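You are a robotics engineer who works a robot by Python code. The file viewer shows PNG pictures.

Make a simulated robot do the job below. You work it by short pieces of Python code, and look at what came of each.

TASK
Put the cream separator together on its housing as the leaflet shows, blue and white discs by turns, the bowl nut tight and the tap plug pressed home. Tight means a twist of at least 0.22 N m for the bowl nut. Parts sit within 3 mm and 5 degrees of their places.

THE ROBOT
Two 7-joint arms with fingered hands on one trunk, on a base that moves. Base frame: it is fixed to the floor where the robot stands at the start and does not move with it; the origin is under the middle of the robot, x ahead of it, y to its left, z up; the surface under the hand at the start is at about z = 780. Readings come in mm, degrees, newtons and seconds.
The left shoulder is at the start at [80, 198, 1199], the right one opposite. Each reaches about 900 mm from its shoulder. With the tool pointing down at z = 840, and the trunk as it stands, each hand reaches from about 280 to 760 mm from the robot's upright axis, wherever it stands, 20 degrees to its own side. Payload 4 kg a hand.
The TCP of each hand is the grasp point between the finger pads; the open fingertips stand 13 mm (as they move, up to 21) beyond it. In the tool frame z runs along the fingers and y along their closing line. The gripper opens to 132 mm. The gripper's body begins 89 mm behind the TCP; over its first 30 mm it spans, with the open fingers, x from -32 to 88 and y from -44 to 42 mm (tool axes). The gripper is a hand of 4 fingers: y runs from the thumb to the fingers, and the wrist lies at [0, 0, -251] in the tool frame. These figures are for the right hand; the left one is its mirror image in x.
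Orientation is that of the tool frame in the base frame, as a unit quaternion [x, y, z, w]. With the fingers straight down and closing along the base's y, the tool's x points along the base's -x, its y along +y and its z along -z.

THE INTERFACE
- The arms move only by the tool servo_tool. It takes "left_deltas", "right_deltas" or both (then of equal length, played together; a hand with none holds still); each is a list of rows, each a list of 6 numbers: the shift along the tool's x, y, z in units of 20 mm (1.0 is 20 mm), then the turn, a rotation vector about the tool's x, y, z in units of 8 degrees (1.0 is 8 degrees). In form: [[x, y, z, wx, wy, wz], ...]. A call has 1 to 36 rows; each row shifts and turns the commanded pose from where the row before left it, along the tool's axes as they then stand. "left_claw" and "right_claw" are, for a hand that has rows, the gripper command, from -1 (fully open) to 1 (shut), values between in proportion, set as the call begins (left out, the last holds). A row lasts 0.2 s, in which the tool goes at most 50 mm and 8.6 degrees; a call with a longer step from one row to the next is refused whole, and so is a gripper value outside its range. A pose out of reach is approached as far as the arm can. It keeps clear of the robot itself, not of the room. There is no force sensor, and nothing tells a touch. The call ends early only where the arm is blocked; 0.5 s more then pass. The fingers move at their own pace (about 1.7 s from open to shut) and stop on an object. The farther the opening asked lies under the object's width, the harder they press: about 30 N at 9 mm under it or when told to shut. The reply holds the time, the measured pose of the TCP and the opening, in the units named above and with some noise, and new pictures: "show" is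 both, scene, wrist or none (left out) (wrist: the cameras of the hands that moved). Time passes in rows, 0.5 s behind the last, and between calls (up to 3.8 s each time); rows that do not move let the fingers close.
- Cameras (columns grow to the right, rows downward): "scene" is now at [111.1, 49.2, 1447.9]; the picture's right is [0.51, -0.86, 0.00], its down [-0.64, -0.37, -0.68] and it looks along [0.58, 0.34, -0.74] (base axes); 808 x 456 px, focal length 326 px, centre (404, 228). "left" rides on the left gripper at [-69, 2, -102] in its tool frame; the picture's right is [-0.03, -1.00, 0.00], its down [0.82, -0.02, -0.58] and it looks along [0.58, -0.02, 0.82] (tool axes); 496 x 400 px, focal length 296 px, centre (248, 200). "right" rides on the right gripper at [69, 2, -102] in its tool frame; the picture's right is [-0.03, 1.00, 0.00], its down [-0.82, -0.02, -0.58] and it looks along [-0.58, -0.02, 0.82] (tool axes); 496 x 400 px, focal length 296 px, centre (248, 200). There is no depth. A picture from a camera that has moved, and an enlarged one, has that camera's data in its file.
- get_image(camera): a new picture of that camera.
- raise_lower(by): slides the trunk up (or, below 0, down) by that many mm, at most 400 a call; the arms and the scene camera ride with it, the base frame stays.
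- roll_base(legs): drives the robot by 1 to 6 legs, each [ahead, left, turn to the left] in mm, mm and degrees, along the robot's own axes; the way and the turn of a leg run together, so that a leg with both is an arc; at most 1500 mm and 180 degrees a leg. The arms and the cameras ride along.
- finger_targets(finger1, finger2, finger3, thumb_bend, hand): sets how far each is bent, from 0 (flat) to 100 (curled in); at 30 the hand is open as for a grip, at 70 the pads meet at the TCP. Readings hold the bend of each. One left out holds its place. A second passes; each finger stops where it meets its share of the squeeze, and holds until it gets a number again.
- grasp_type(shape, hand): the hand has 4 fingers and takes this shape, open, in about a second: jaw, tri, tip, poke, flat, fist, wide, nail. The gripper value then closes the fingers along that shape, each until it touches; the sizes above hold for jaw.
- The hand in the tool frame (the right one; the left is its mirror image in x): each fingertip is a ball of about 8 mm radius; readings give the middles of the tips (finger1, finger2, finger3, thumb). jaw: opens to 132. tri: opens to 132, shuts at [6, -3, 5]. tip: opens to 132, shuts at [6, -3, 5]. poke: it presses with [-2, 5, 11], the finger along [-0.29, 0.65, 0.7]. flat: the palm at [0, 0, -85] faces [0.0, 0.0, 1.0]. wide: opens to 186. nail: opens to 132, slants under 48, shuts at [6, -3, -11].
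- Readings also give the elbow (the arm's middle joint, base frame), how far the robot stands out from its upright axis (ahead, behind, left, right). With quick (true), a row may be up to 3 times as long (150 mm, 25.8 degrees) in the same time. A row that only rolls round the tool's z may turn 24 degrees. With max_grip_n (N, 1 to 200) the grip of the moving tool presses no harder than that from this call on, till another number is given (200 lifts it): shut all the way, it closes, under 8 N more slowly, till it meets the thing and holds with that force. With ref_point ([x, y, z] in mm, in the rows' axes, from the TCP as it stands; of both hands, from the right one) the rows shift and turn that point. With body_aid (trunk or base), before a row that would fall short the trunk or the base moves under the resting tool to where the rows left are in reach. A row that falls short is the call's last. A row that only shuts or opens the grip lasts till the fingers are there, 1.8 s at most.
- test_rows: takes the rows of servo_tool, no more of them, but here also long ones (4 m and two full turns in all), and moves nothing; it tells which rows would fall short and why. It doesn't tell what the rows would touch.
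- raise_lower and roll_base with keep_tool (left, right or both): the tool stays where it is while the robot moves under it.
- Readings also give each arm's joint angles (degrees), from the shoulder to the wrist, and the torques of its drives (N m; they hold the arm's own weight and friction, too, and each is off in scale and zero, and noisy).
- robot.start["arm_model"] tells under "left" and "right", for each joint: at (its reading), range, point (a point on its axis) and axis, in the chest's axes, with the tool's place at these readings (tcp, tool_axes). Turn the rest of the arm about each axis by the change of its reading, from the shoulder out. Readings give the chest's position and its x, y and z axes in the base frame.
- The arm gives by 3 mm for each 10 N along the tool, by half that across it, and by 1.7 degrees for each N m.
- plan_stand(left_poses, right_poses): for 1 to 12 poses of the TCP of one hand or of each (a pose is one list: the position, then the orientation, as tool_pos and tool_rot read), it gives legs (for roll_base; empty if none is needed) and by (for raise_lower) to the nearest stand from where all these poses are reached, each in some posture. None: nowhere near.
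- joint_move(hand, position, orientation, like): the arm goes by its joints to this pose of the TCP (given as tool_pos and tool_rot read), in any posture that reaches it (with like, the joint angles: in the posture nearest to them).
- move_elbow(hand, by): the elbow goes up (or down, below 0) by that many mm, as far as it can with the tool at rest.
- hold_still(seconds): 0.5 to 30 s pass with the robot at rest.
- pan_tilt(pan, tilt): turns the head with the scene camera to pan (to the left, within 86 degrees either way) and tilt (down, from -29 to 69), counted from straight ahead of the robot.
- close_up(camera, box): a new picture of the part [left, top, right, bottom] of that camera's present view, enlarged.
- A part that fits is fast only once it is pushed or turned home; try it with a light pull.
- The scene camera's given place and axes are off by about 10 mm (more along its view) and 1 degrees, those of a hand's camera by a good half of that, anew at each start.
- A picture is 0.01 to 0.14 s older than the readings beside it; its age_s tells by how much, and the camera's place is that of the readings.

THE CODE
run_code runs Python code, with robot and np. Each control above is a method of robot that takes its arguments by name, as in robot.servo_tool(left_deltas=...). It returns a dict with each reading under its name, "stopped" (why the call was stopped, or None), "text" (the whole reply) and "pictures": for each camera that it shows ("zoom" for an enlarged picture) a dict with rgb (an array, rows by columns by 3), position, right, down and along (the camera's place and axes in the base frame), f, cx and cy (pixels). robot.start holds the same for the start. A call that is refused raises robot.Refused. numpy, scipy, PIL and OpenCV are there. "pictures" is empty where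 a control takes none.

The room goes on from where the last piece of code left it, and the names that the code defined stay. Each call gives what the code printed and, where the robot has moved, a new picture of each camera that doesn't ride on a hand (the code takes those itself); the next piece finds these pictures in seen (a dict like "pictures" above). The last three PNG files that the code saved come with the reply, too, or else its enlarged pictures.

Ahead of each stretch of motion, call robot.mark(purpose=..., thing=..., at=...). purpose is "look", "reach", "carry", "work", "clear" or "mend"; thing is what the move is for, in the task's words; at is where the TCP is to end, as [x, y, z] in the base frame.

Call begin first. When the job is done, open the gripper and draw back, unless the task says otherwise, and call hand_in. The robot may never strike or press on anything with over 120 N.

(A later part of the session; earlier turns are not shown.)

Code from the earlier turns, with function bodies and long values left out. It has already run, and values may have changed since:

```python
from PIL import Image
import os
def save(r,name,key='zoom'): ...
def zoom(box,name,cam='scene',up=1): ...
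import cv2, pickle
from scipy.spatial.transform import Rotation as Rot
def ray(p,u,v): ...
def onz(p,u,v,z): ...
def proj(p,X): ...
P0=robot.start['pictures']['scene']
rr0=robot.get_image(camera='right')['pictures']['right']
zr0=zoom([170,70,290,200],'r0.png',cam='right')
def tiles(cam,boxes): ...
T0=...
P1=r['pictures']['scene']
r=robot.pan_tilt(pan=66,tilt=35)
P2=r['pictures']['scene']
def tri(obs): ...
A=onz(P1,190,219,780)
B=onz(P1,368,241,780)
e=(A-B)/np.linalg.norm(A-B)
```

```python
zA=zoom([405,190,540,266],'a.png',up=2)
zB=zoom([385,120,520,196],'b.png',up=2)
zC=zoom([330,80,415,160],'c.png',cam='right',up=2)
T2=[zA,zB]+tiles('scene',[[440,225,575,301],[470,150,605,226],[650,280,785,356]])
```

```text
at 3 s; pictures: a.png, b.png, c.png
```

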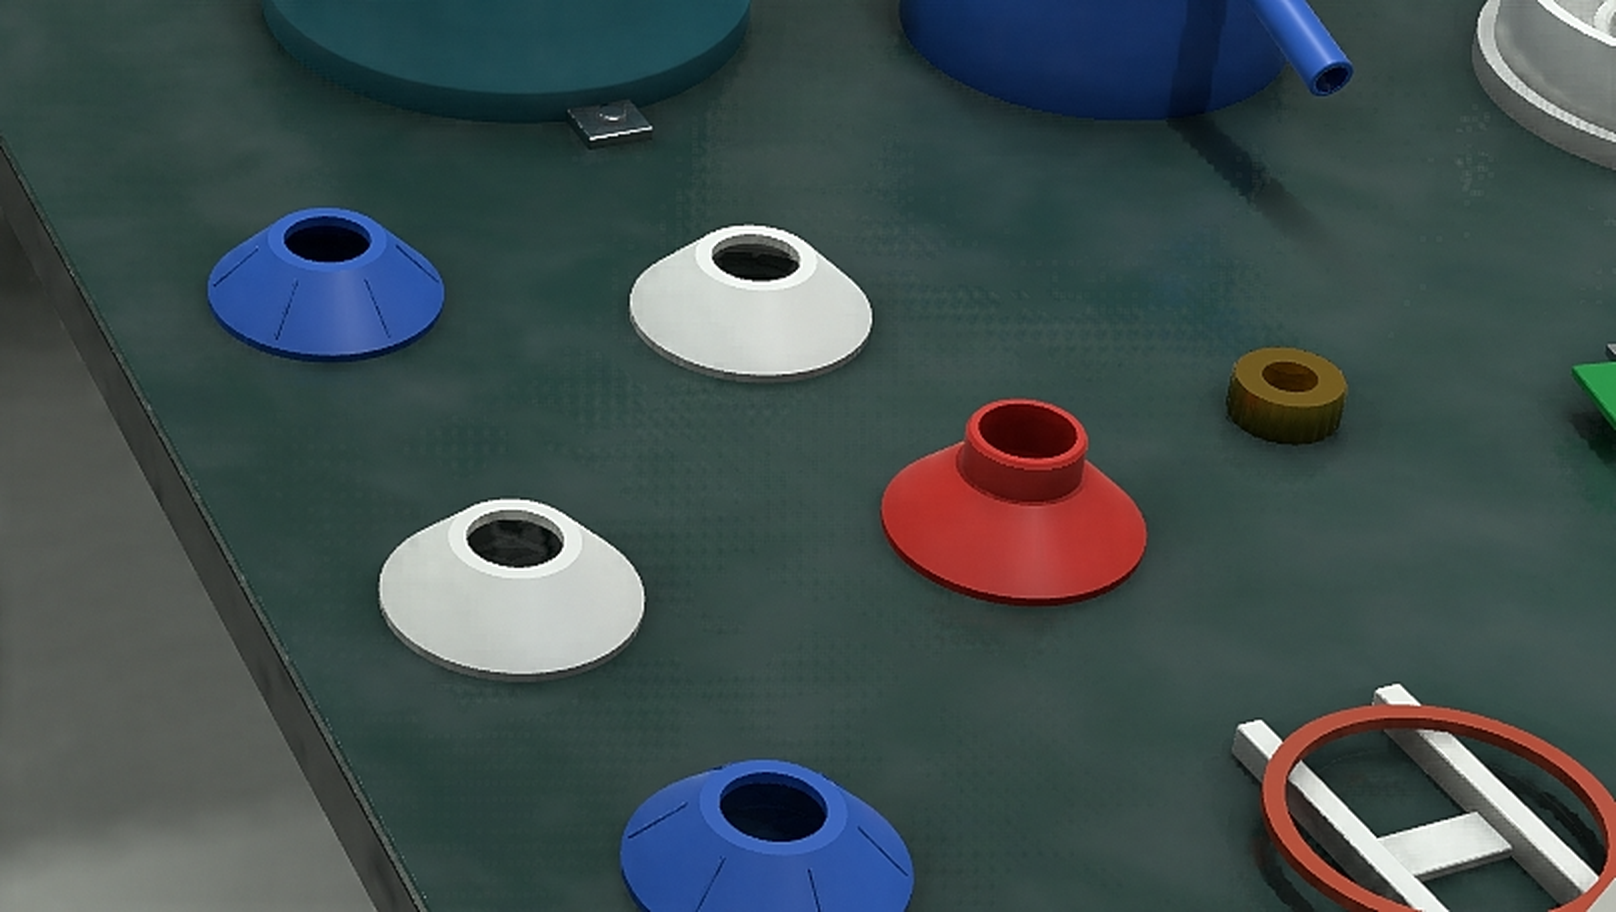

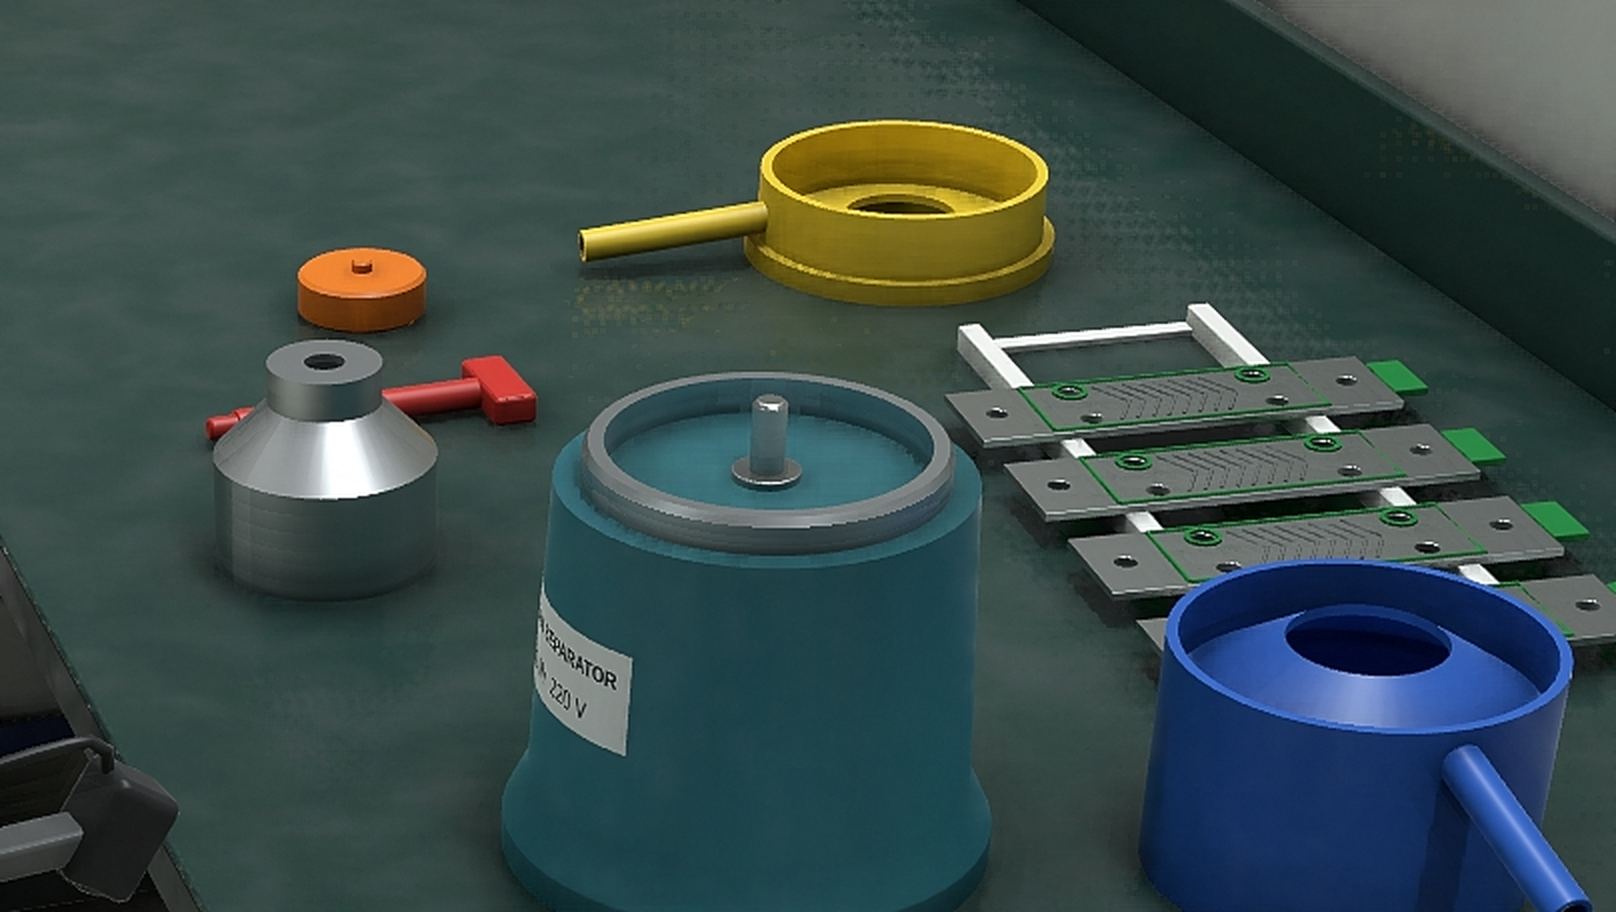

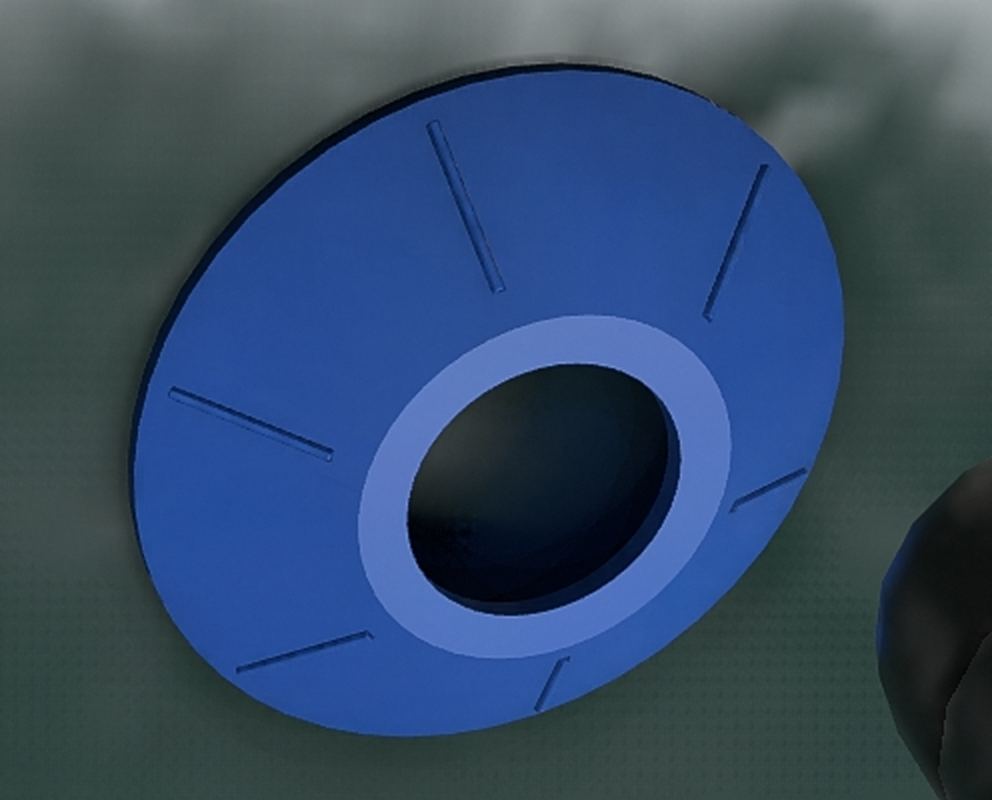

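```python
from scipy.optimize import least_squares
from scipy.ndimage import map_coordinates, gaussian_filter
def circ(c,r,n=72,R=None,a0=0,a1=360):
    a=np.radians(np.linspace(a0,a1,n,endpoint=(a1-a0)<360))
    P=np.stack([r*np.cos(a),r*np.sin(a),0*a],1)
    if R is not None: P=P@R.T
    return P+np.asarray(c,float)
def circ_res(p,pts,c,r,R=None):
    # residual in mm in the plane of the circle
    out=[]
    n=np.array([0,0,1.]) if R is None else R[:,2]
    for u,v in pts:
        o,d=ray(p,u,v); X=o+d*((np.asarray(c)-o)@n)/(d@n)
        out.append(np.linalg.norm(X-c)-r)
    return np.array(out)
def fitc(p,pts,z):
    X=np.array([onz(p,u,v,z) for u,v in pts])
    s=least_squares(lambda q:np.hypot(X[:,0]-q[0],X[:,1]-q[1])-q[2],[*X.mean(0)[:2],20])
    return s.x,np.abs(s.fun).max()
base=np.array([(135,470),(560,70),(843,330),(400,736),(150,580),(720,108),(300,160),(700,615)])/2
top=np.array([(358,530),(590,315),(731,445),(500,658)])/2
hole=np.array([(408,520),(577,364),(680,455),(515,614)])/2
print(fitc(zC,base,782))
for z in (798,801,804,807): print(z,fitc(zC,top,z),fitc(zC,hole,z))
# spindle base
o=[(120,185),(245,72),(373,190),(300,297),(160,272),(330,102),(160,100)]
i=[(138,200),(245,99),(353,200),(290,293),(170,274)]
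for z in (785,790,795): print(z,fitc(zr0,o,z))
for z in (790,795,800): print(z,fitc(zr0,i,z))
print(fitc(zr0,[(203,348),(226,329),(249,348),(226,367)],900))
print(np.linalg.norm(onz(zr0,218,205,800)-onz(zr0,272,207,800)))

AM=robot.start['arm_model']
def fk_chest(side,q,allpts=False):
    m=AM[side]; R=np.eye(3); t=np.zeros(3); pts=[];axs=[]
    for j in range(7):
        a=np.array(m['axis'][j]);a=a/np.linalg.norm(a);p=np.array(m['point'][j])
        pts.append(R@p+t);axs.append(R@a)
        Rj=Rot.from_rotvec(a*np.radians(q[j]-m['at'][j])).as_matrix()
        t=R@(p-Rj@p)+t; R=R@Rj
    T=R@np.array(m['tcp'])+t; Rt=R@np.array(m['tool_axes']).T
    return (T,Rt,np.array(pts),np.array(axs)) if allpts else (T,Rt)
s=robot.start
for side in ('left','right'):
    T,Rt=fk_chest(side,s[side+'_joint angles']); C=np.array(s['chest axes']).T
    print(C@T+s['chest position'],s[side+'_tool_pos'])
print(robot.plan_stand(right_poses=[[989,311,795,0,1,0,0]])['text'])
print(robot.plan_stand(left_poses=[[989,311,795,0,1,0,0]])['text'])
```

```text
(array([688.9, 157.8,  37.9]), np.float64(0.545550851069244))
798 (array([690.4, 159.2,  19.1]), np.float64(0.07523895386122348)) (array([690.4, 159.2,  13.9]), np.float64(0.05703252129520742))
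801 (array([689.2, 157.9,  18.9]), np.float64(0.07448530839399936)) (array([689.2, 157.9,  13.8]), np.float64(0.05646124410298903))
804 (array([688. , 156.5,  18.7]), np.float64(0.07373166293974975)) (array([687.9, 156.6,  13.6]), np.float64(0.05588996690858039))
807 (array([686.7, 155.2,  18.5]), np.float64(0.07297801744674359)) (array([686.7, 155.2,  13.5]), np.float64(0.05531868973124254))
785 (array([697.6,   1.5,  45.3]), np.float64(0.6184605197373472))
790 (array([695.5,   1.9,  44.6]), np.float64(0.6085588162359059))
795 (array([693.4,   2.3,  43.9]), np.float64(0.5986571107953651))
790 (array([699. ,   0.9,  38.7]), np.float64(0.7330249297337232))
795 (array([696.9,   1.3,  38.1]), np.float64(0.72109808545531))
800 (array([694.7,   1.7,  37.4]), np.float64(0.709171207564907))
(array([689.8,   2.4,   5.8]), np.float64(0.07793707731430288))
18.731618827236176
[273.9 781.9 945.3] [276.6, 784.3, 941.3]
[633.1  20.1 998.5] [635.3, 24.1, 997.1]
legs: [[375.0, 225.0, 0.0], [0.0, 0.0, 15.0]]
by: -100.0
legs: [[375.0, 75.0, 0.0], [0.0, 0.0, -15.0]]
by: 0.0
at 3 s; pictures: scene
```

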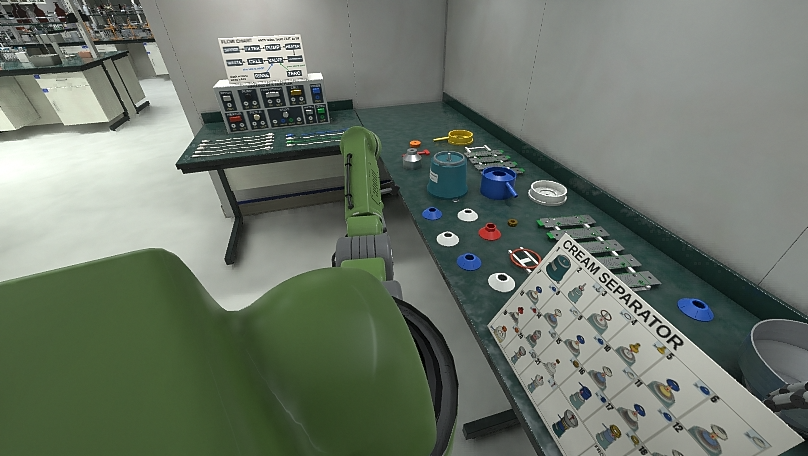

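```python
def pose(r,side):
    return np.array(r[side+'_tool_pos'],float),Rot.from_quat(r[side+'_tool_rot']).as_matrix()
def overlay(p,curves,name,up=2,pts=None):
    im=cv2.resize(p['rgb'],None,fx=up,fy=up,interpolation=cv2.INTER_CUBIC).copy()
    for c in curves:
        uv=proj(p,c)
        for u,v in uv:
            if abs(u)<5000 and abs(v)<5000: cv2.circle(im,(int(round(u*up)),int(round(v*up))),1,(255,0,255),-1)
    Image.fromarray(im).save(name); return im
def ball(p,c,r):
    d=np.asarray(c)-p['position']; D=np.linalg.norm(d); d=d/D
    a=np.cross(d,[0.3,0.5,0.8]);a/=np.linalg.norm(a);b=np.cross(d,a)
    return circ(np.asarray(c)-d*r*r/D,r*np.sqrt(1-r*r/D/D),40,np.stack([a,b,d],1))
r=robot.get_image(camera='right'); print(r.keys())
T,R=pose(robot.start,'right')
ims=[]
for box in ([0,110,150,260],[346,110,496,260]):
    z=robot.close_up(camera='right',box=box)['pictures']['zoom']
    z['rgb']=np.clip((z['rgb']/255.)**0.55*255,0,255).astype(np.uint8)
    ims.append(overlay(z,[ball(z,T+R@np.array(f),8) for f in robot.start['right_fingertips']],'tmp.png'))
os.remove('tmp.png')
Image.fromarray(np.hstack(ims)).save('a.png')
T,R=pose(robot.start,'left')
ims=[]
for box in ([0,110,150,260],[346,110,496,260]):
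    z=robot.close_up(camera='left',box=box)['pictures']['zoom']
    z['rgb']=np.clip((z['rgb']/255.)**0.55*255,0,255).astype(np.uint8)
    ims.append(overlay(z,[ball(z,T+R@np.array(f),8) for f in robot.start['left_fingertips']],'tmp.png'))
os.remove('tmp.png')
Image.fromarray(np.hstack(ims)).save('b.png')
```

```text
dict_keys(['stopped', 'text', 'taken', 'pictures'])
at 3 s; pictures: a.png, b.png
```

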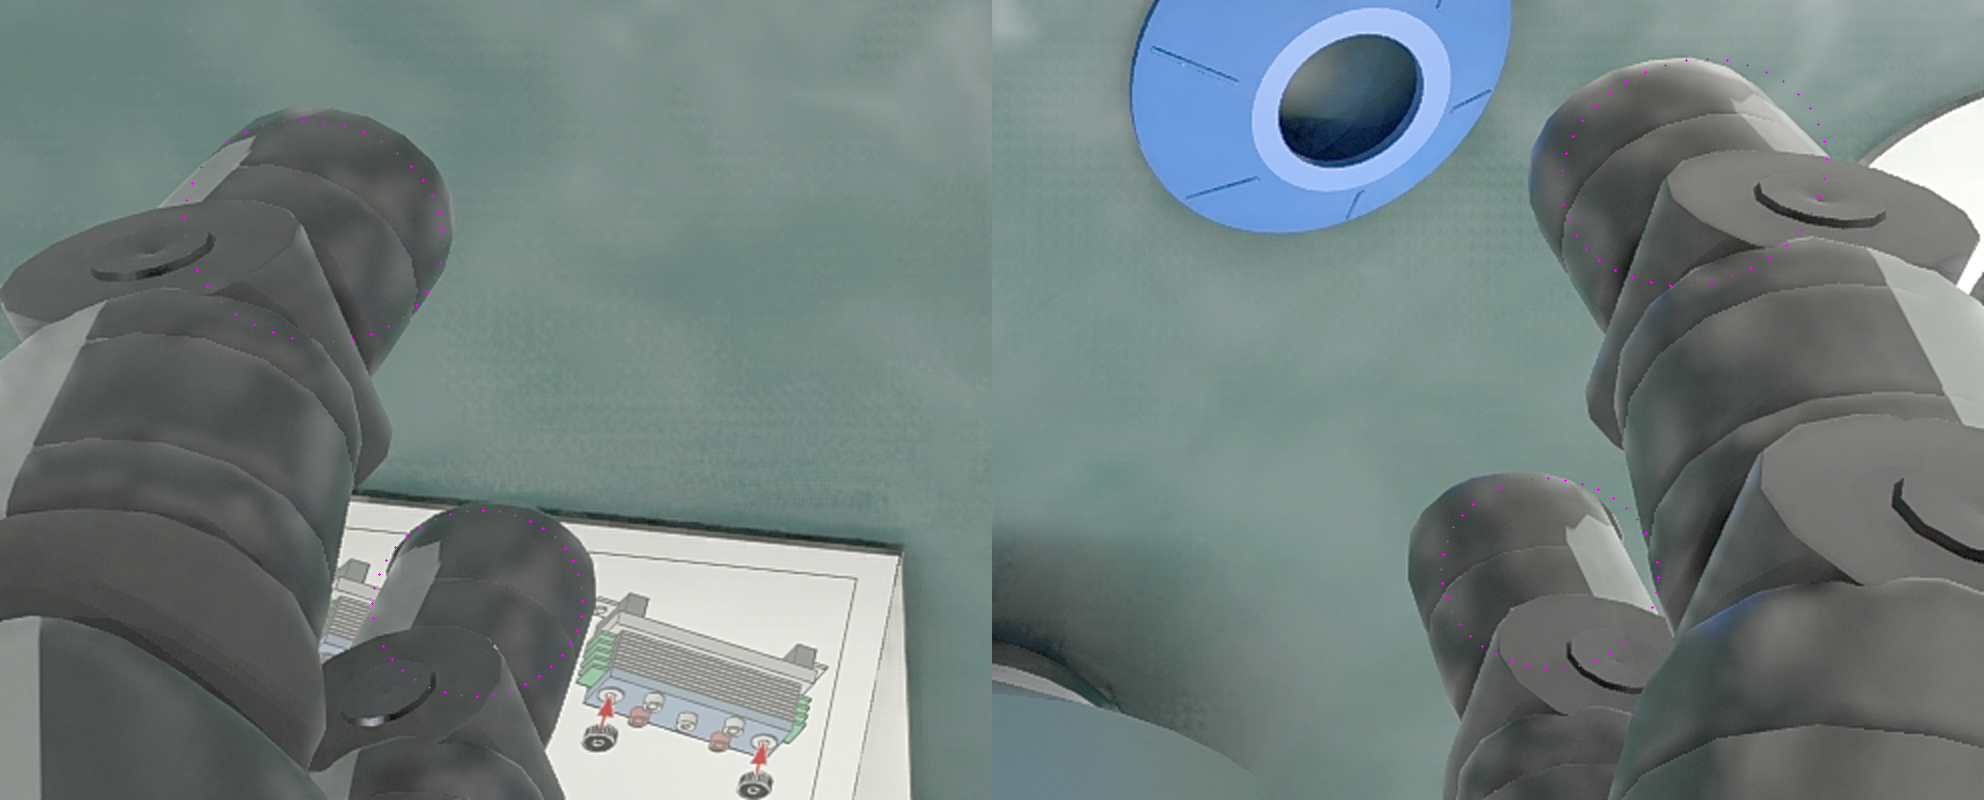

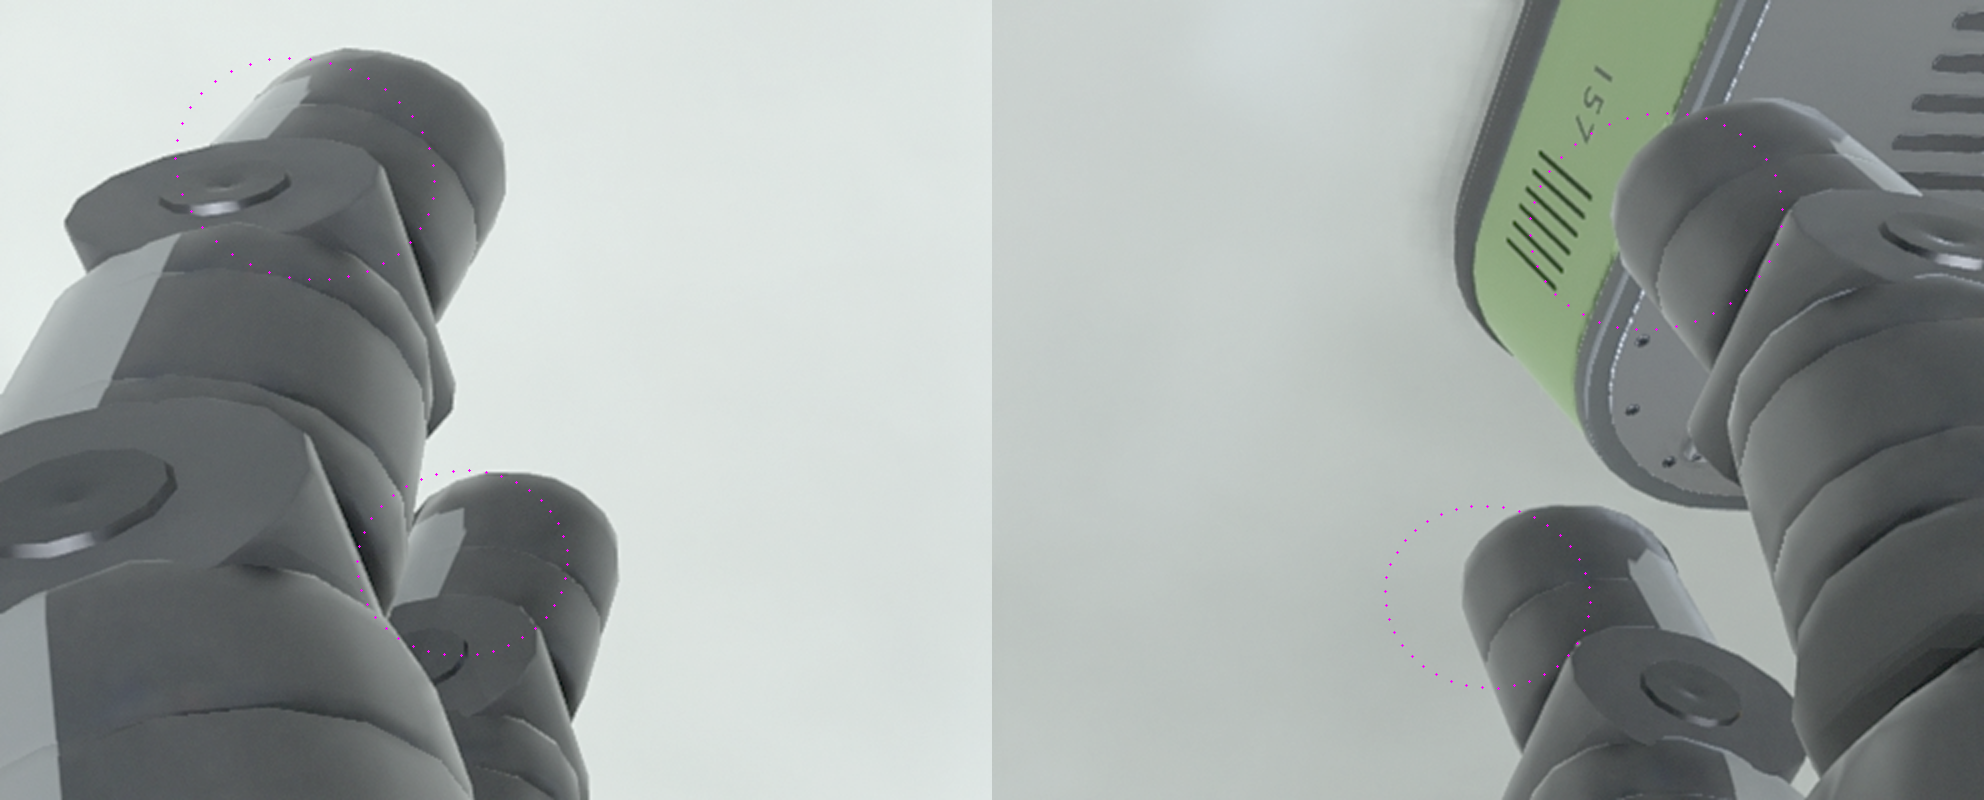

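```python
np.set_printoptions(suppress=True,precision=4,linewidth=160)
for cam in ('right','scene'):
    for i in range(4):
        r=robot.close_up(camera=cam,box=[100,100,200,200]); p=r['pictures']['zoom']
        print(p['position'],p['right'],p['along'],p['f'],p['cx'],p['cy'])
print(r['text'],r['taken'])
print(robot.start['right_tool_rot'],robot.start['right_tool_pos'])
print(robot.test_rows(right_deltas=[[0,0,1,0,0,0]]))
np.set_printoptions(suppress=True,precision=1,linewidth=160)
```

```text
[ 567.3   25.5 1097.5] [0.0261 0.9997 0.0003] [ 0.5762 -0.0148 -0.8172] 1185.0 640.0 400.0
[ 567.3   25.5 1097.5] [0.0261 0.9997 0.0003] [ 0.5762 -0.0148 -0.8172] 1185.0 640.0 400.0
[ 567.3   25.5 1097.5] [0.0261 0.9997 0.0003] [ 0.5762 -0.0148 -0.8172] 1185.0 640.0 400.0
[ 567.3   25.5 1097.5] [0.0261 0.9997 0.0003] [ 0.5762 -0.0148 -0.8172] 1185.0 640.0 400.0
[  74.7   95.7 1468.4] [ 0.9136 -0.4067 -0.0013] [ 0.3315  0.7464 -0.577 ] 1485.4 1562.2 583.7
[  74.7   95.7 1468.4] [ 0.9136 -0.4067 -0.0013] [ 0.3315  0.7464 -0.577 ] 1485.4 1562.2 583.7
[  74.7   95.7 1468.4] [ 0.9136 -0.4067 -0.0013] [ 0.3315  0.7464 -0.577 ] 1485.4 1562.2 583.7
[  74.7   95.7 1468.4] [ 0.9136 -0.4067 -0.0013] [ 0.3315  0.7464 -0.577 ] 1485.4 1562.2 583.7
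Traceback (most recent call last):
  File "code10", line 6, in <module>
    print(r['text'],r['taken'])
                    ~^^^^^^^^^
KeyError: 'taken'
at 3 s; pictures: 044_zoom.png, 045_zoom.png, 046_zoom.png
```

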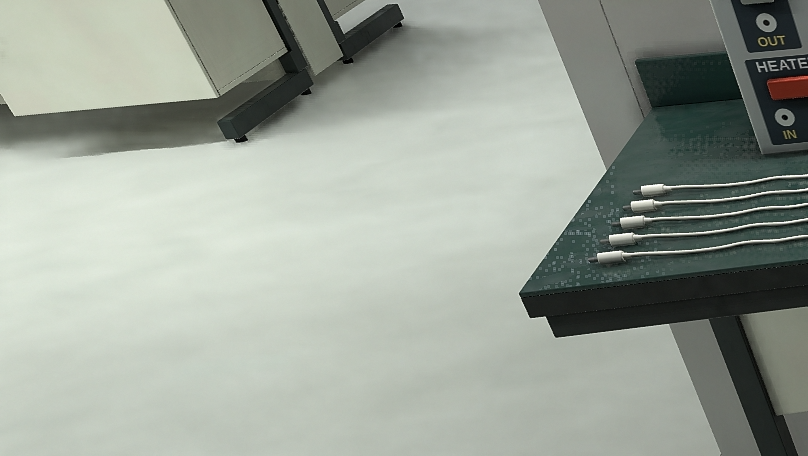

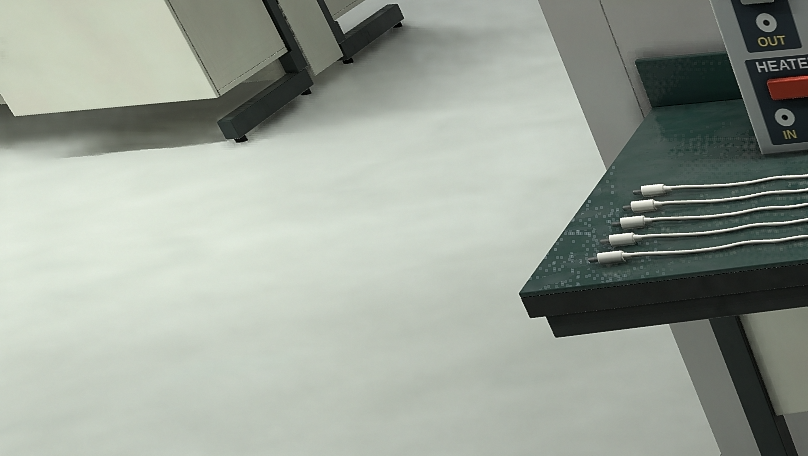

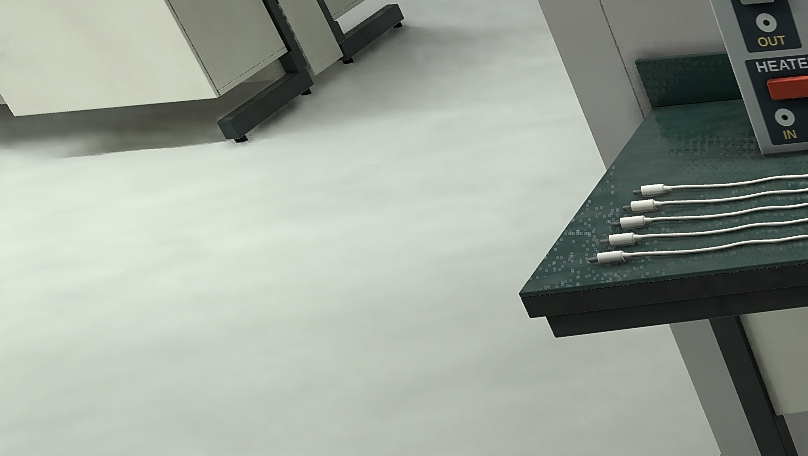

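```python
np.set_printoptions(suppress=True,precision=1,linewidth=160)
S=dict(robot.start); S.update({k:v for k,v in r.items() if k in ('t',)})
LOG=[]
def upd(r):
    global S
    if 'left_tool_pos' in r: S=dict(r); LOG.append({k:v for k,v in r.items() if k!='pictures'})
    return r
def Rz(a): return Rot.from_euler('z',a,degrees=True).as_matrix()
def Ry(a): return Rot.from_euler('y',a,degrees=True).as_matrix()
def Rx(a): return Rot.from_euler('x',a,degrees=True).as_matrix()
RD=np.diag([-1.,1,-1])
def down(yaw): return Rz(yaw)@RD
def yaw_of(R): return np.degrees(np.arctan2(-R[0,1],R[1,1]))
def slerp(A,B,t): return A@Rot.from_rotvec(Rot.from_matrix(A.T@B).as_rotvec()*t).as_matrix()
def ang(A,B): return np.degrees(np.linalg.norm(Rot.from_matrix(A.T@B).as_rotvec()))
def claw(g): return float(np.clip(1-2*g/132.,-1,1))
def traj(T0,R0,wps,v=210.,w=40.,blend=40.,ramp=0.4):
    # wps: (pos,R[,speed]) -> list of poses, one per row
    P=[np.array(T0,float)];Q=[R0];V=[]
    for wp in wps:
        P.append(np.array(wp[0],float));Q.append(Q[-1] if wp[1] is None else wp[1]);V.append(wp[2] if len(wp)>2 else v)
    n=len(P)-1; L=[np.linalg.norm(P[i+1]-P[i]) for i in range(n)]
    def at(i,t): return P[i]+(P[i+1]-P[i])*t, slerp(Q[i],Q[i+1],t)
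    fs=[0]*n;fe=[1]*n
    for i in range(n-1):
        b=min(blend,0.45*L[i],0.45*L[i+1])
        if b>0.5: fe[i]=1-b/L[i]; fs[i+1]=b/L[i+1]
    D=[]
    for i in range(n):
        for t in np.linspace(fs[i],fe[i],25): D.append((*at(i,t),V[i]))
        if i<n-1 and fe[i]<1:
            a=at(i,fe[i]);c=at(i+1,fs[i+1])
            for t in np.linspace(0,1,14)[1:-1]:
                p=(1-t)**2*a[0]+2*t*(1-t)*P[i+1]+t*t*c[0]
                D.append((p,slerp(slerp(a[1],Q[i+1],t),slerp(Q[i+1],c[1],t),t),np.exp(np.log(V[i])*(1-t)+np.log(V[i+1])*t)))
    tau=[0]
    for a,b in zip(D[:-1],D[1:]): tau.append(tau[-1]+max(np.linalg.norm(b[0]-a[0])/b[2],ang(a[1],b[1])/w,1e-7))
    tau=np.array(tau);Tn=tau[-1]; rp=min(ramp,Tn); N=max(1,int(np.ceil((Tn+rp)/0.2))); TT=N*0.2
    rp=min(ramp,TT/2); vm=Tn/(TT-rp); out=[]
    for k in range(1,N+1):
        t=k*0.2
        s=0.5*vm*t*t/rp if t<rp else (Tn-0.5*vm*(TT-t)**2/rp if t>TT-rp else vm*(t-rp/2))
        j=int(np.clip(np.searchsorted(tau,s)-1,0,len(D)-2)); f=np.clip((s-tau[j])/(tau[j+1]-tau[j]),0,1)
        out.append((D[j][0]+(D[j+1][0]-D[j][0])*f,slerp(D[j][1],D[j+1][1],f)))
    return out
def rows_of(T0,R0,poses):
    rows=[];p,R=np.array(T0,float),R0
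    for q,Q in poses:
        rows.append([*(R.T@(q-p)/20),*(np.degrees(Rot.from_matrix(R.T@Q).as_rotvec())/8)]);p,R=q,Q
    return [[float(x) for x in r] for r in rows]
def mkrows(side,wps,**k):
    T,R=pose(S,side); return rows_of(T,R,traj(T,R,wps,**k))
def st(side=None):
    for s in ([side] if side else ['left','right']):
        T,R=pose(S,s)
        print(s,T,'yaw %.1f tilt %.1f'%(yaw_of(R),np.degrees(np.arccos(np.clip(-R[2,2],-1,1)))),'gap',S[s+'_finger_gap'],'bend',S[s+'_bend'],'q',np.round(S[s+'_joint angles']),'elb',np.round(S[s+'_elbow']))
    print('t',S['t'],'base',S['robot x, y, heading'],'chest z',S['chest position'][2],'stopped',S['stopped'])
ZR=[0.]*6
def play(left=None,right=None,lc=None,rc=None,**kw):
    n=max(len(left or []),len(right or []))
    if left is not None: left=left+[ZR]*(n-len(left))
    if right is not None: right=right+[ZR]*(n-len(right))
    nc=int(np.ceil(n/36)); m=int(np.ceil(n/nc))
    for i in range(0,n,m):
        a=dict(kw)
        if left is not None:
            a['left_deltas']=left[i:i+m]
            if lc is not None and i==0: a['left_claw']=lc
        if right is not None:
            a['right_deltas']=right[i:i+m]
            if rc is not None and i==0: a['right_claw']=rc
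        r=upd(robot.servo_tool(**a))
        if r['stopped']: print('STOPPED',r['stopped']); break
    return r
def test(left=None,right=None):
    for s,rows in (('left',left),('right',right)):
        if rows is not None:
            if len(rows)>36:
                T,R=np.zeros(3),np.eye(3);ps=[]
                for q in rows:
                    T=T+R@np.array(q[:3])*20;R=R@Rot.from_rotvec(np.radians(np.array(q[3:])*8)).as_matrix();ps.append((T,R))
                rows=rows_of(np.zeros(3),np.eye(3),ps[::-1][::int(np.ceil(len(rows)/36))][::-1])
            print(s,len(rows),robot.test_rows(**{s+'_deltas':rows})['text'])
def mv(side,wps,g=None,kw={},**k):
    rows=mkrows(side,wps,**k)
    c=None if g is None else claw(g)
    return play(**{side:rows,side[0]+'c':c},**kw)
Lr=mkrows('left',[([340,440,1000],down(20))])
Rr=mkrows('right',[([690+18,2,935],down(0))])
test(Lr,Rr)
```

```text
left 11 left hand would fall short: row 6, 7, 8, 9, 10, 11 (row 6: joint 3, 6 at its end (1 is at the shoulder); short by 16.0 mm and 1.0 degrees; the last pose is in reach with the trunk moved by 150.0 mm; with body_aid the robot looks for a place from which the rows are in reach)
left fingertips at the last pose, as now bent (base frame): [[329.0, 514.0, 997.0], [295.0, 502.0, 997.0], [346.0, 363.0, 997.0], [380.0, 375.0, 997.0]]
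right 5 right hand would fall short: row 4, 5 (row 4: the arm is stretched; short by 6.0 mm and 0.0 degrees; no clear posture reaches the last pose from here; it does with the base 100.0 mm ahead and 0.0 to the left; it does with the tool turned by [11.0, -11.0, 0.0] degrees about the base axes; with body_aid the robot looks for a place from which the rows are in reach)
right fingertips at the last pose, as now bent (base frame): [[689.0, 74.0, 931.0], [725.0, 74.0, 931.0], [725.0, -74.0, 931.0], [689.0, -74.0, 931.0]]
at 3 s; pictures: scene
```

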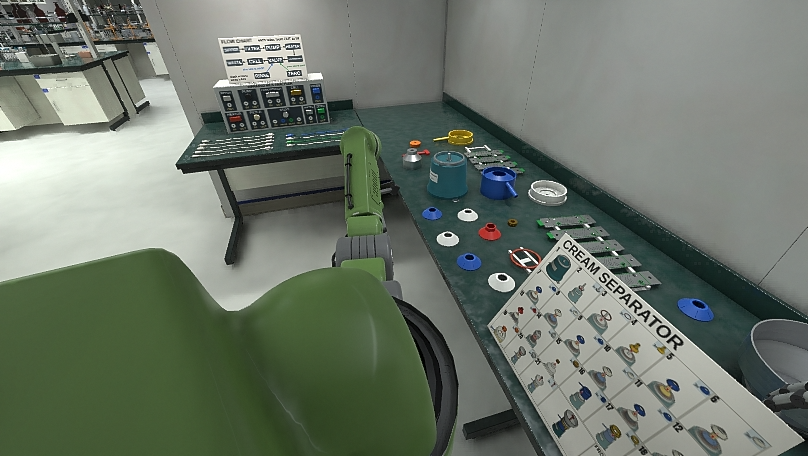

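```python
def arm_geom(side):
    m=AM[side]; p=np.array(m['point']); a=np.array(m['axis'])
    return p,a
# planar analysis, tool down
m=AM['right']; p,a=arm_geom('right'); rg=np.array(m['range'])
h=np.cross([0,0,1],a[1]); h/=np.linalg.norm(h)
if h@(p[5]-p[1])<0: h=-h
def pl(v): return np.array([v@h,v[2]])
l1,l2,l3,a5=pl(p[2]-p[1]),pl(p[3]-p[2]),pl(p[5]-p[3]),pl(a[4])
an=lambda v:np.degrees(np.arctan2(v[1],v[0]))
print([(np.linalg.norm(v).round(1),an(v).round(1)) for v in (l1,l2,l3,a5)],m['at'])
q2,q3,q4=np.meshgrid(np.arange(-66,124.1,2),np.arange(-26,95.1,2),np.arange(2,147.1,2),indexing='ij')
T1,_=fk_chest('right',np.array(m['at'])+[0,1,0,0,0,0,0]);T0_,_=fk_chest('right',m['at']);sg=np.sign(T1[2]-T0_[2]);print(sg)
A1=an(l1)+sg*(q2-m['at'][1]);A2=an(l2)+sg*(q2+q3-m['at'][1]-m['at'][2]);d3=sg*(q2+q3+q4-sum(m['at'][1:4]));A3=an(l3)+d3;A5=an(a5)+d3
c,s_=lambda x:np.cos(np.radians(x)),lambda x:np.sin(np.radians(x))
n1,n2,n3=[np.linalg.norm(v) for v in (l1,l2,l3)]
RHO=n1*c(A1)+n2*c(A2)+n3*c(A3);ZZ=n1*s_(A1)+n2*s_(A2)+n3*s_(A3)
ok=(A5<27)&(A5>-80)
for dz in range(-700,100,50):
    k=ok&(np.abs(ZZ-251-dz)<4)
    if k.any(): print('tcp-chest',dz,'rho',RHO[k].min().round(),RHO[k].max().round(),'forearm pitch',A5[k].min().round(),A5[k].max().round())
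```

```text
[(np.float64(168.0), np.float64(-33.7)), (np.float64(171.8), np.float64(11.0)), (np.float64(307.2), np.float64(21.7)), (np.float64(1.0), np.float64(28.5))] [-21.49, 56.12, 32.59, 29.54, 105.53, 164.25, 36.98]
1.0
tcp-chest -700 rho -291.0 468.0 forearm pitch -80.0 -14.0
tcp-chest -650 rho -272.0 512.0 forearm pitch -74.0 -4.0
tcp-chest -600 rho -144.0 546.0 forearm pitch -48.0 4.0
tcp-chest -550 rho -79.0 575.0 forearm pitch -34.0 14.0
tcp-chest -500 rho 9.0 597.0 forearm pitch -28.0 24.0
tcp-chest -450 rho 54.0 617.0 forearm pitch -24.0 26.0
tcp-chest -400 rho 79.0 630.0 forearm pitch -18.0 26.0
tcp-chest -350 rho 243.0 639.0 forearm pitch -14.0 26.0
tcp-chest -300 rho 427.0 645.0 forearm pitch -10.0 26.0
tcp-chest -250 rho 467.0 647.0 forearm pitch -6.0 26.0
tcp-chest -200 rho 492.0 645.0 forearm pitch 0.0 26.0
tcp-chest -150 rho 561.0 639.0 forearm pitch 4.0 26.0
tcp-chest -100 rho 586.0 629.0 forearm pitch 8.0 26.0
tcp-chest -50 rho 596.0 616.0 forearm pitch 14.0 26.0
tcp-chest 0 rho 586.0 597.0 forearm pitch 20.0 26.0
tcp-chest 50 rho 567.0 567.0 forearm pitch 26.0 26.0
at 3 s; pictures: none, as the robot has not moved
```

```python
robot.mark(purpose="reach", thing="bowl base with spindle", at=[708,2,863])
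r=upd(robot.roll_base(legs=[[78,44,-6.3]]))
r=upd(robot.raise_lower(by=100))
st(); print(S['stands out'])
rr1=robot.get_image(camera='right')['pictures']['right']
Image.fromarray(cv2.resize(rr1['rgb'],None,fx=2,fy=2)).save('a.png')
Lr=mkrows('left',[([480,500,960],down(20))])
Rr=mkrows('right',[([690+18,2,935],down(-6))])
test(Lr,Rr)
```

```text
left [ 441.5  788.  1040. ] yaw -6.3 tilt 0.2 gap 132.0 bend [30.0, 30.0, 30.0, 30.0] q [ 72.  70.  -6.  52. 114. 154. 133.] elb [ 317.  520. 1200.]
right [ 714.6   -8.  1095.1] yaw -6.4 tilt 0.2 gap 132.0 bend [30.0, 30.0, 30.0, 30.0] q [-22.  56.  33.  29. 106. 164.  38.] elb [ 433.  -86. 1239.]
t 6.7 base [77.2, 40.6, -6.5] chest z 1297.4 stopped None
[698.0, 275.0, 868.0, 282.0]
left 10 every row is in reach
left fingertips at the last pose, as now bent (base frame): [[469.0, 575.0, 958.0], [436.0, 563.0, 958.0], [486.0, 423.0, 958.0], [520.0, 436.0, 958.0]]
right 6 every row is in reach
right fingertips at the last pose, as now bent (base frame): [[695.0, 76.0, 933.0], [731.0, 73.0, 933.0], [716.0, -75.0, 933.0], [680.0, -71.0, 933.0]]
at 7 s; pictures: scene, a.png
```

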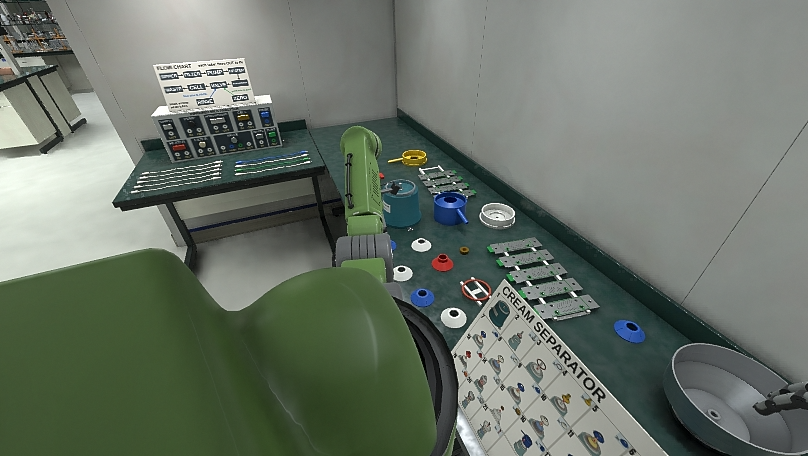

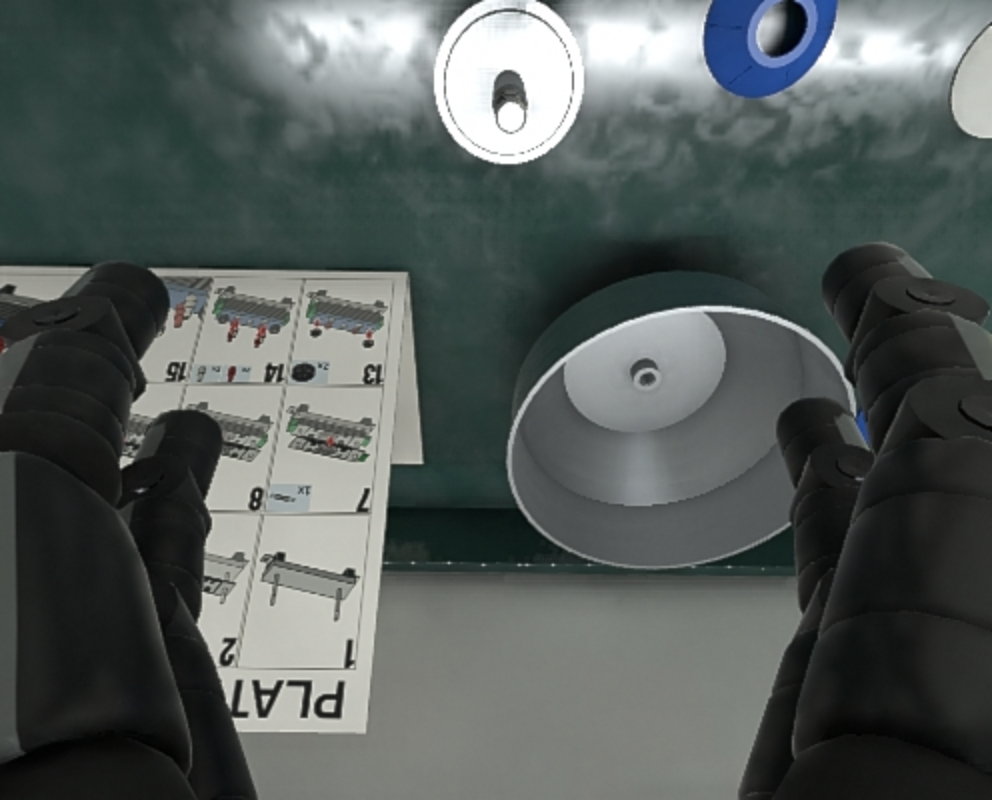

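```python
def Z(cam,box): 
    p=robot.close_up(camera=cam,box=[float(b) for b in box])['pictures']['zoom']; p=dict(p); p['cam']=cam; return p
def G(cam):
    p=dict(robot.get_image(camera=cam)['pictures'][cam]); p['cam']=cam; return p
zr0['cam']='right'; zC['cam']='right'; rr0=dict(rr0,cam='right'); rr1=dict(rr1,cam='right')
for p in T0+T2+[P1,P2]: p['cam']='scene'
P0=dict(P0,cam='scene')
zr1=Z('right',[200,0,310,90]); zr1t=Z('right',[250,130,440,290])
T3=[Z('scene',b) for b in ([655,335,808,440],[580,290,715,366],[410,230,545,306],[400,180,535,256])]
P3=G('scene')
robot.mark(purpose="reach", thing="bowl base with spindle", at=[708,2,863])
r=play(left=Lr,right=Rr,rc=claw(56))
st(); print(S['right_fingertips'])
rr2=G('right'); ll2=G('left')
Image.fromarray(cv2.resize(np.hstack([ll2['rgb'],rr2['rgb']]),None,fx=2,fy=2)).save('a.png')
```

```text
left [477.  503.5 961.8] yaw 19.6 tilt 0.3 gap 132.0 bend [30.0, 30.0, 30.0, 30.0] q [ 49. -16.  77.  59. 105. 165. 172.] elb [ 266.  304. 1099.]
right [705.7  -0.2 937.1] yaw -6.0 tilt 0.2 gap 56.1 bend [53.0, 53.0, 53.0, 53.0] q [-23.  47.  11.  48. 130. 134.  63.] elb [ 407.  -85. 1141.]
t 9.9 base [77.2, 40.7, -6.5] chest z 1314.3 stopped None
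[[18.2, 36.4, 4.5], [-18.3, 36.0, 5.0], [-18.0, -35.7, 4.4], [17.4, -35.7, 5.5]]
at 10 s; pictures: scene, a.png
```

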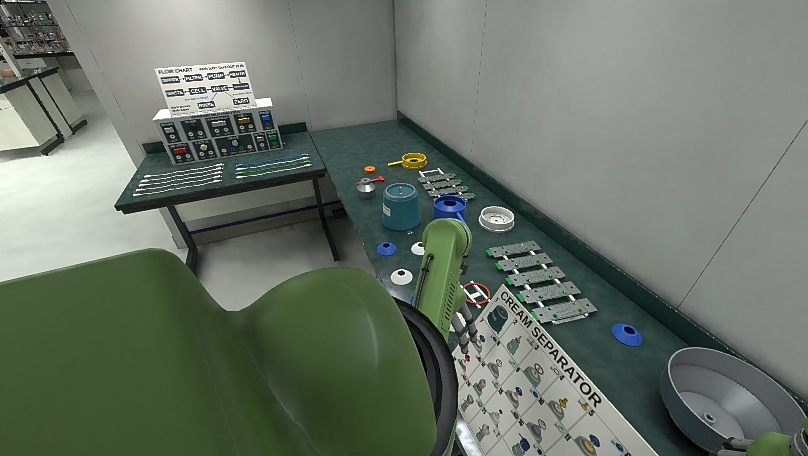

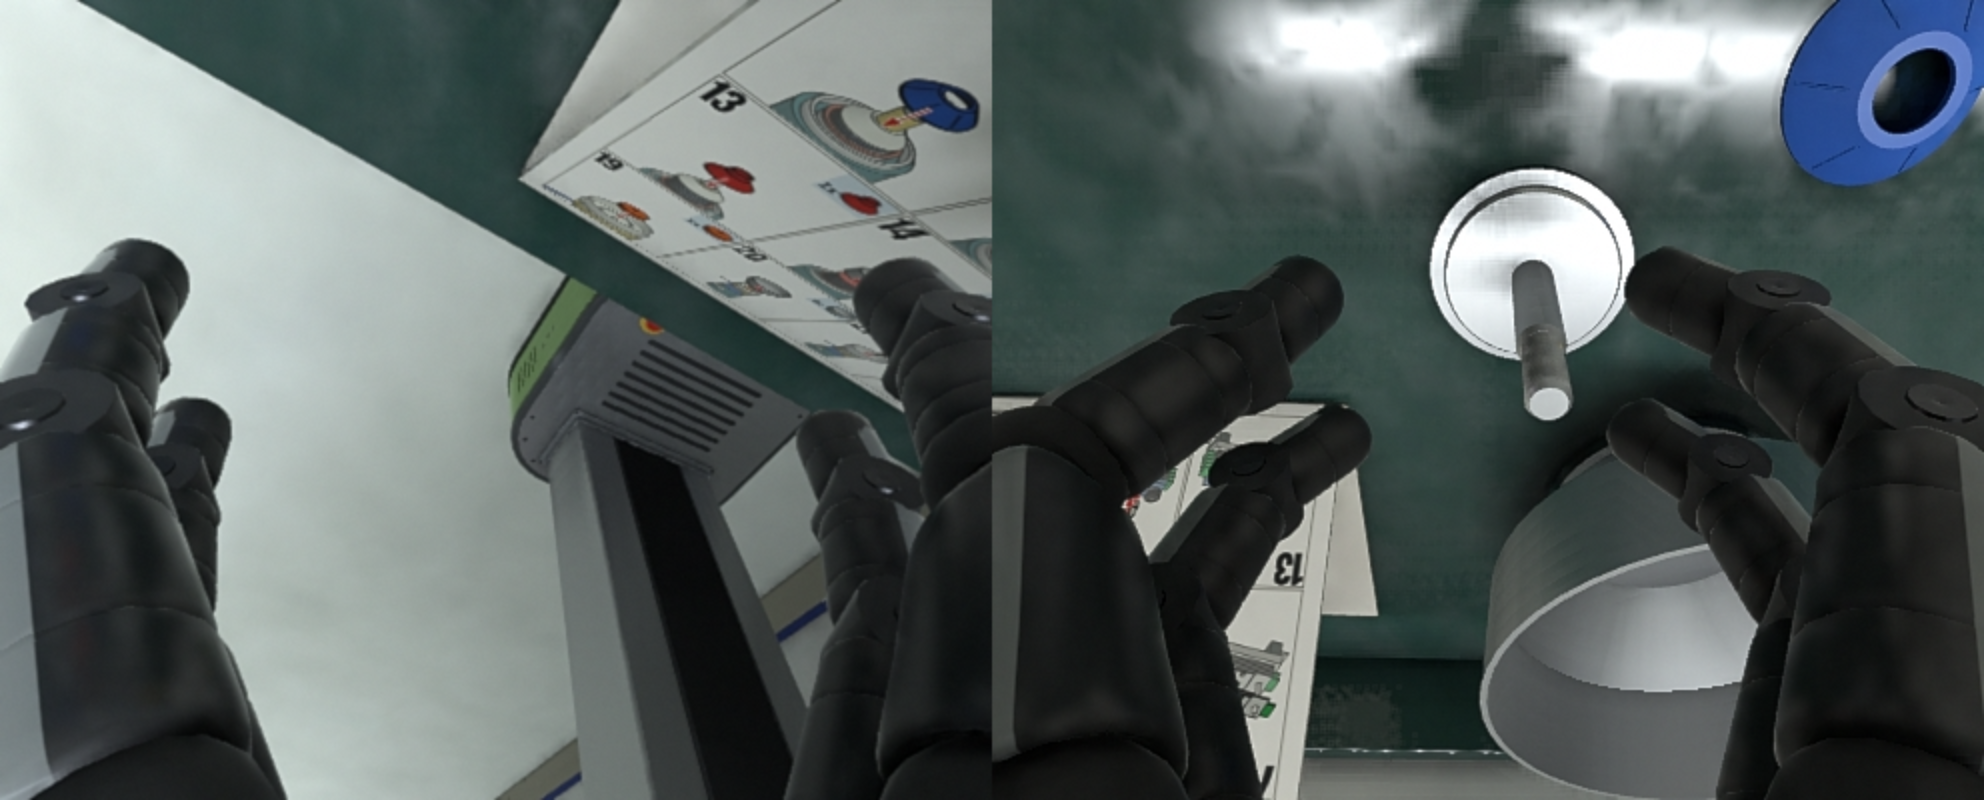

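```python
zr2=Z('right',[195,75,345,215]); zr2b=Z('right',[380,0,496,100])
CAL={'left':np.zeros(6),'right':np.zeros(6),'scene':np.zeros(6)}
def cor(p,e=None):
    e=CAL[p['cam']] if e is None else e
    M=np.stack([p['right'],p['down'],p['along']],1); U,_,Vt=np.linalg.svd(M); M=U@Vt
    M2=M@Rot.from_rotvec(np.radians(e[3:])).as_matrix()
    q=dict(p); q['position']=np.array(p['position'])+M@e[:3]; q['right'],q['down'],q['along']=M2.T
    return q
def edges(p,uv,w=6,closed=True,minstr=6,sig=1.0,sign=None):
    # uv: predicted curve in px; returns subpixel edge points along normals
    im=gaussian_filter(p['rgb'].astype(float),(sig,sig,0)); H,W=im.shape[:2]
    t=np.roll(uv,-1,0)-np.roll(uv,1,0) if closed else np.gradient(uv,axis=0)
    n=np.stack([t[:,1],-t[:,0]],1); n/=np.linalg.norm(n,axis=1)[:,None]
    s=np.arange(-w,w+.01,0.25); out=[]
    for c,nn in zip(uv,n):
        P=c+s[:,None]*nn
        if P[:,0].min()<1 or P[:,1].min()<1 or P[:,0].max()>W-2 or P[:,1].max()>H-2: continue
        v=np.stack([map_coordinates(im[...,k],[P[:,1]-.5,P[:,0]-.5],order=1) for k in range(3)],1)
        g=np.linalg.norm(v[4:]-v[:-4],axis=1)
        j=int(np.argmax(g))
        if g[j]<minstr or j<2 or j>len(g)-3: continue
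        lo,hi=max(0,j-4),min(len(g),j+5); ww=np.clip(g[lo:hi]-0.6*g[j],0,None)
        out.append(c+nn*(s[2:-2][lo:hi]@ww/ww.sum()))
    return np.array(out).reshape(-1,2)
def cres(p,pts,c,r,R=None):
    # image-space distance (px) of pts from projected circle
    pts=np.asarray(pts,float); n=np.array([0,0,1.]) if R is None else R[:,2]; c=np.asarray(c,float)
    def f(q):
        d=p['along']+np.outer((q[:,0]-p['cx'])/p['f'],p['right'])+np.outer((q[:,1]-p['cy'])/p['f'],p['down'])
        X=p['position']+d*(((c-p['position'])@n)/(d@n))[:,None]
        return np.linalg.norm(X-c,axis=1)-r
    f0=f(pts); g=np.hypot(f(pts+[.5,0])-f0,f(pts+[0,.5])-f0)*2
    return f0/g
def snap(p,c,r,w=8,a0=0,a1=360,n=60,free_r=True,R=None,minstr=6):
    # iterate edge search + in-plane fit; returns pts, (x,y,r)
    q=cor(p); x=np.array([c[0],c[1],r],float)
    for ww in (w,max(3,w/2),2.5):
        pts=edges(q,proj(q,circ([x[0],x[1],c[2]],x[2],n,R,a0,a1)),ww,closed=(a1-a0)>=360,minstr=minstr)
        if len(pts)<5: return pts,x
        s=least_squares(lambda y:np.r_[cres(q,pts,[y[0],y[1],c[2]],y[2],R),(y[2]-r)*(0.3 if free_r else 30)],x,loss='cauchy',f_scale=1.0); x=s.x
    pts=pts[np.abs(s.fun[:-1])<1.2]
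    return pts,x
def show(items,name,cols=3,size=(620,500)):
    ims=[]
    for p,ptsl,curves in items:
        H,W=p['rgb'].shape[:2]; k=min(size[0]/W,size[1]/H)
        im=cv2.resize(p['rgb'],None,fx=k,fy=k,interpolation=cv2.INTER_CUBIC).copy()
        for pts in ptsl:
            for u,v in pts: cv2.circle(im,(int(u*k),int(v*k)),2,(0,255,0),-1)
        for c in curves:
            for u,v in proj(cor(p),c):
                if abs(u)<5000 and abs(v)<5000: cv2.circle(im,(int(u*k),int(v*k)),1,(255,0,255),-1)
        can=np.zeros((size[1],size[0],3),np.uint8); can[:im.shape[0],:im.shape[1]]=im[:size[1],:size[0]]; ims.append(can)
    cols=min(cols,len(ims))
    while len(ims)%cols: ims.append(np.zeros_like(ims[0]))
    Image.fromarray(np.vstack([np.hstack(ims[i:i+cols]) for i in range(0,len(ims),cols)])).save(name)
show([(p,[],[circ([689.7,2.3,900],5.8),circ([690,2.3,800],44)]) for p in (zr0,zr1,zr2,T0[4])]+[(zr2b,[],[circ([689,158,802],19)]),(zr1t,[],[])],'a.png')
```

```text
at 10 s; pictures: a.png
```

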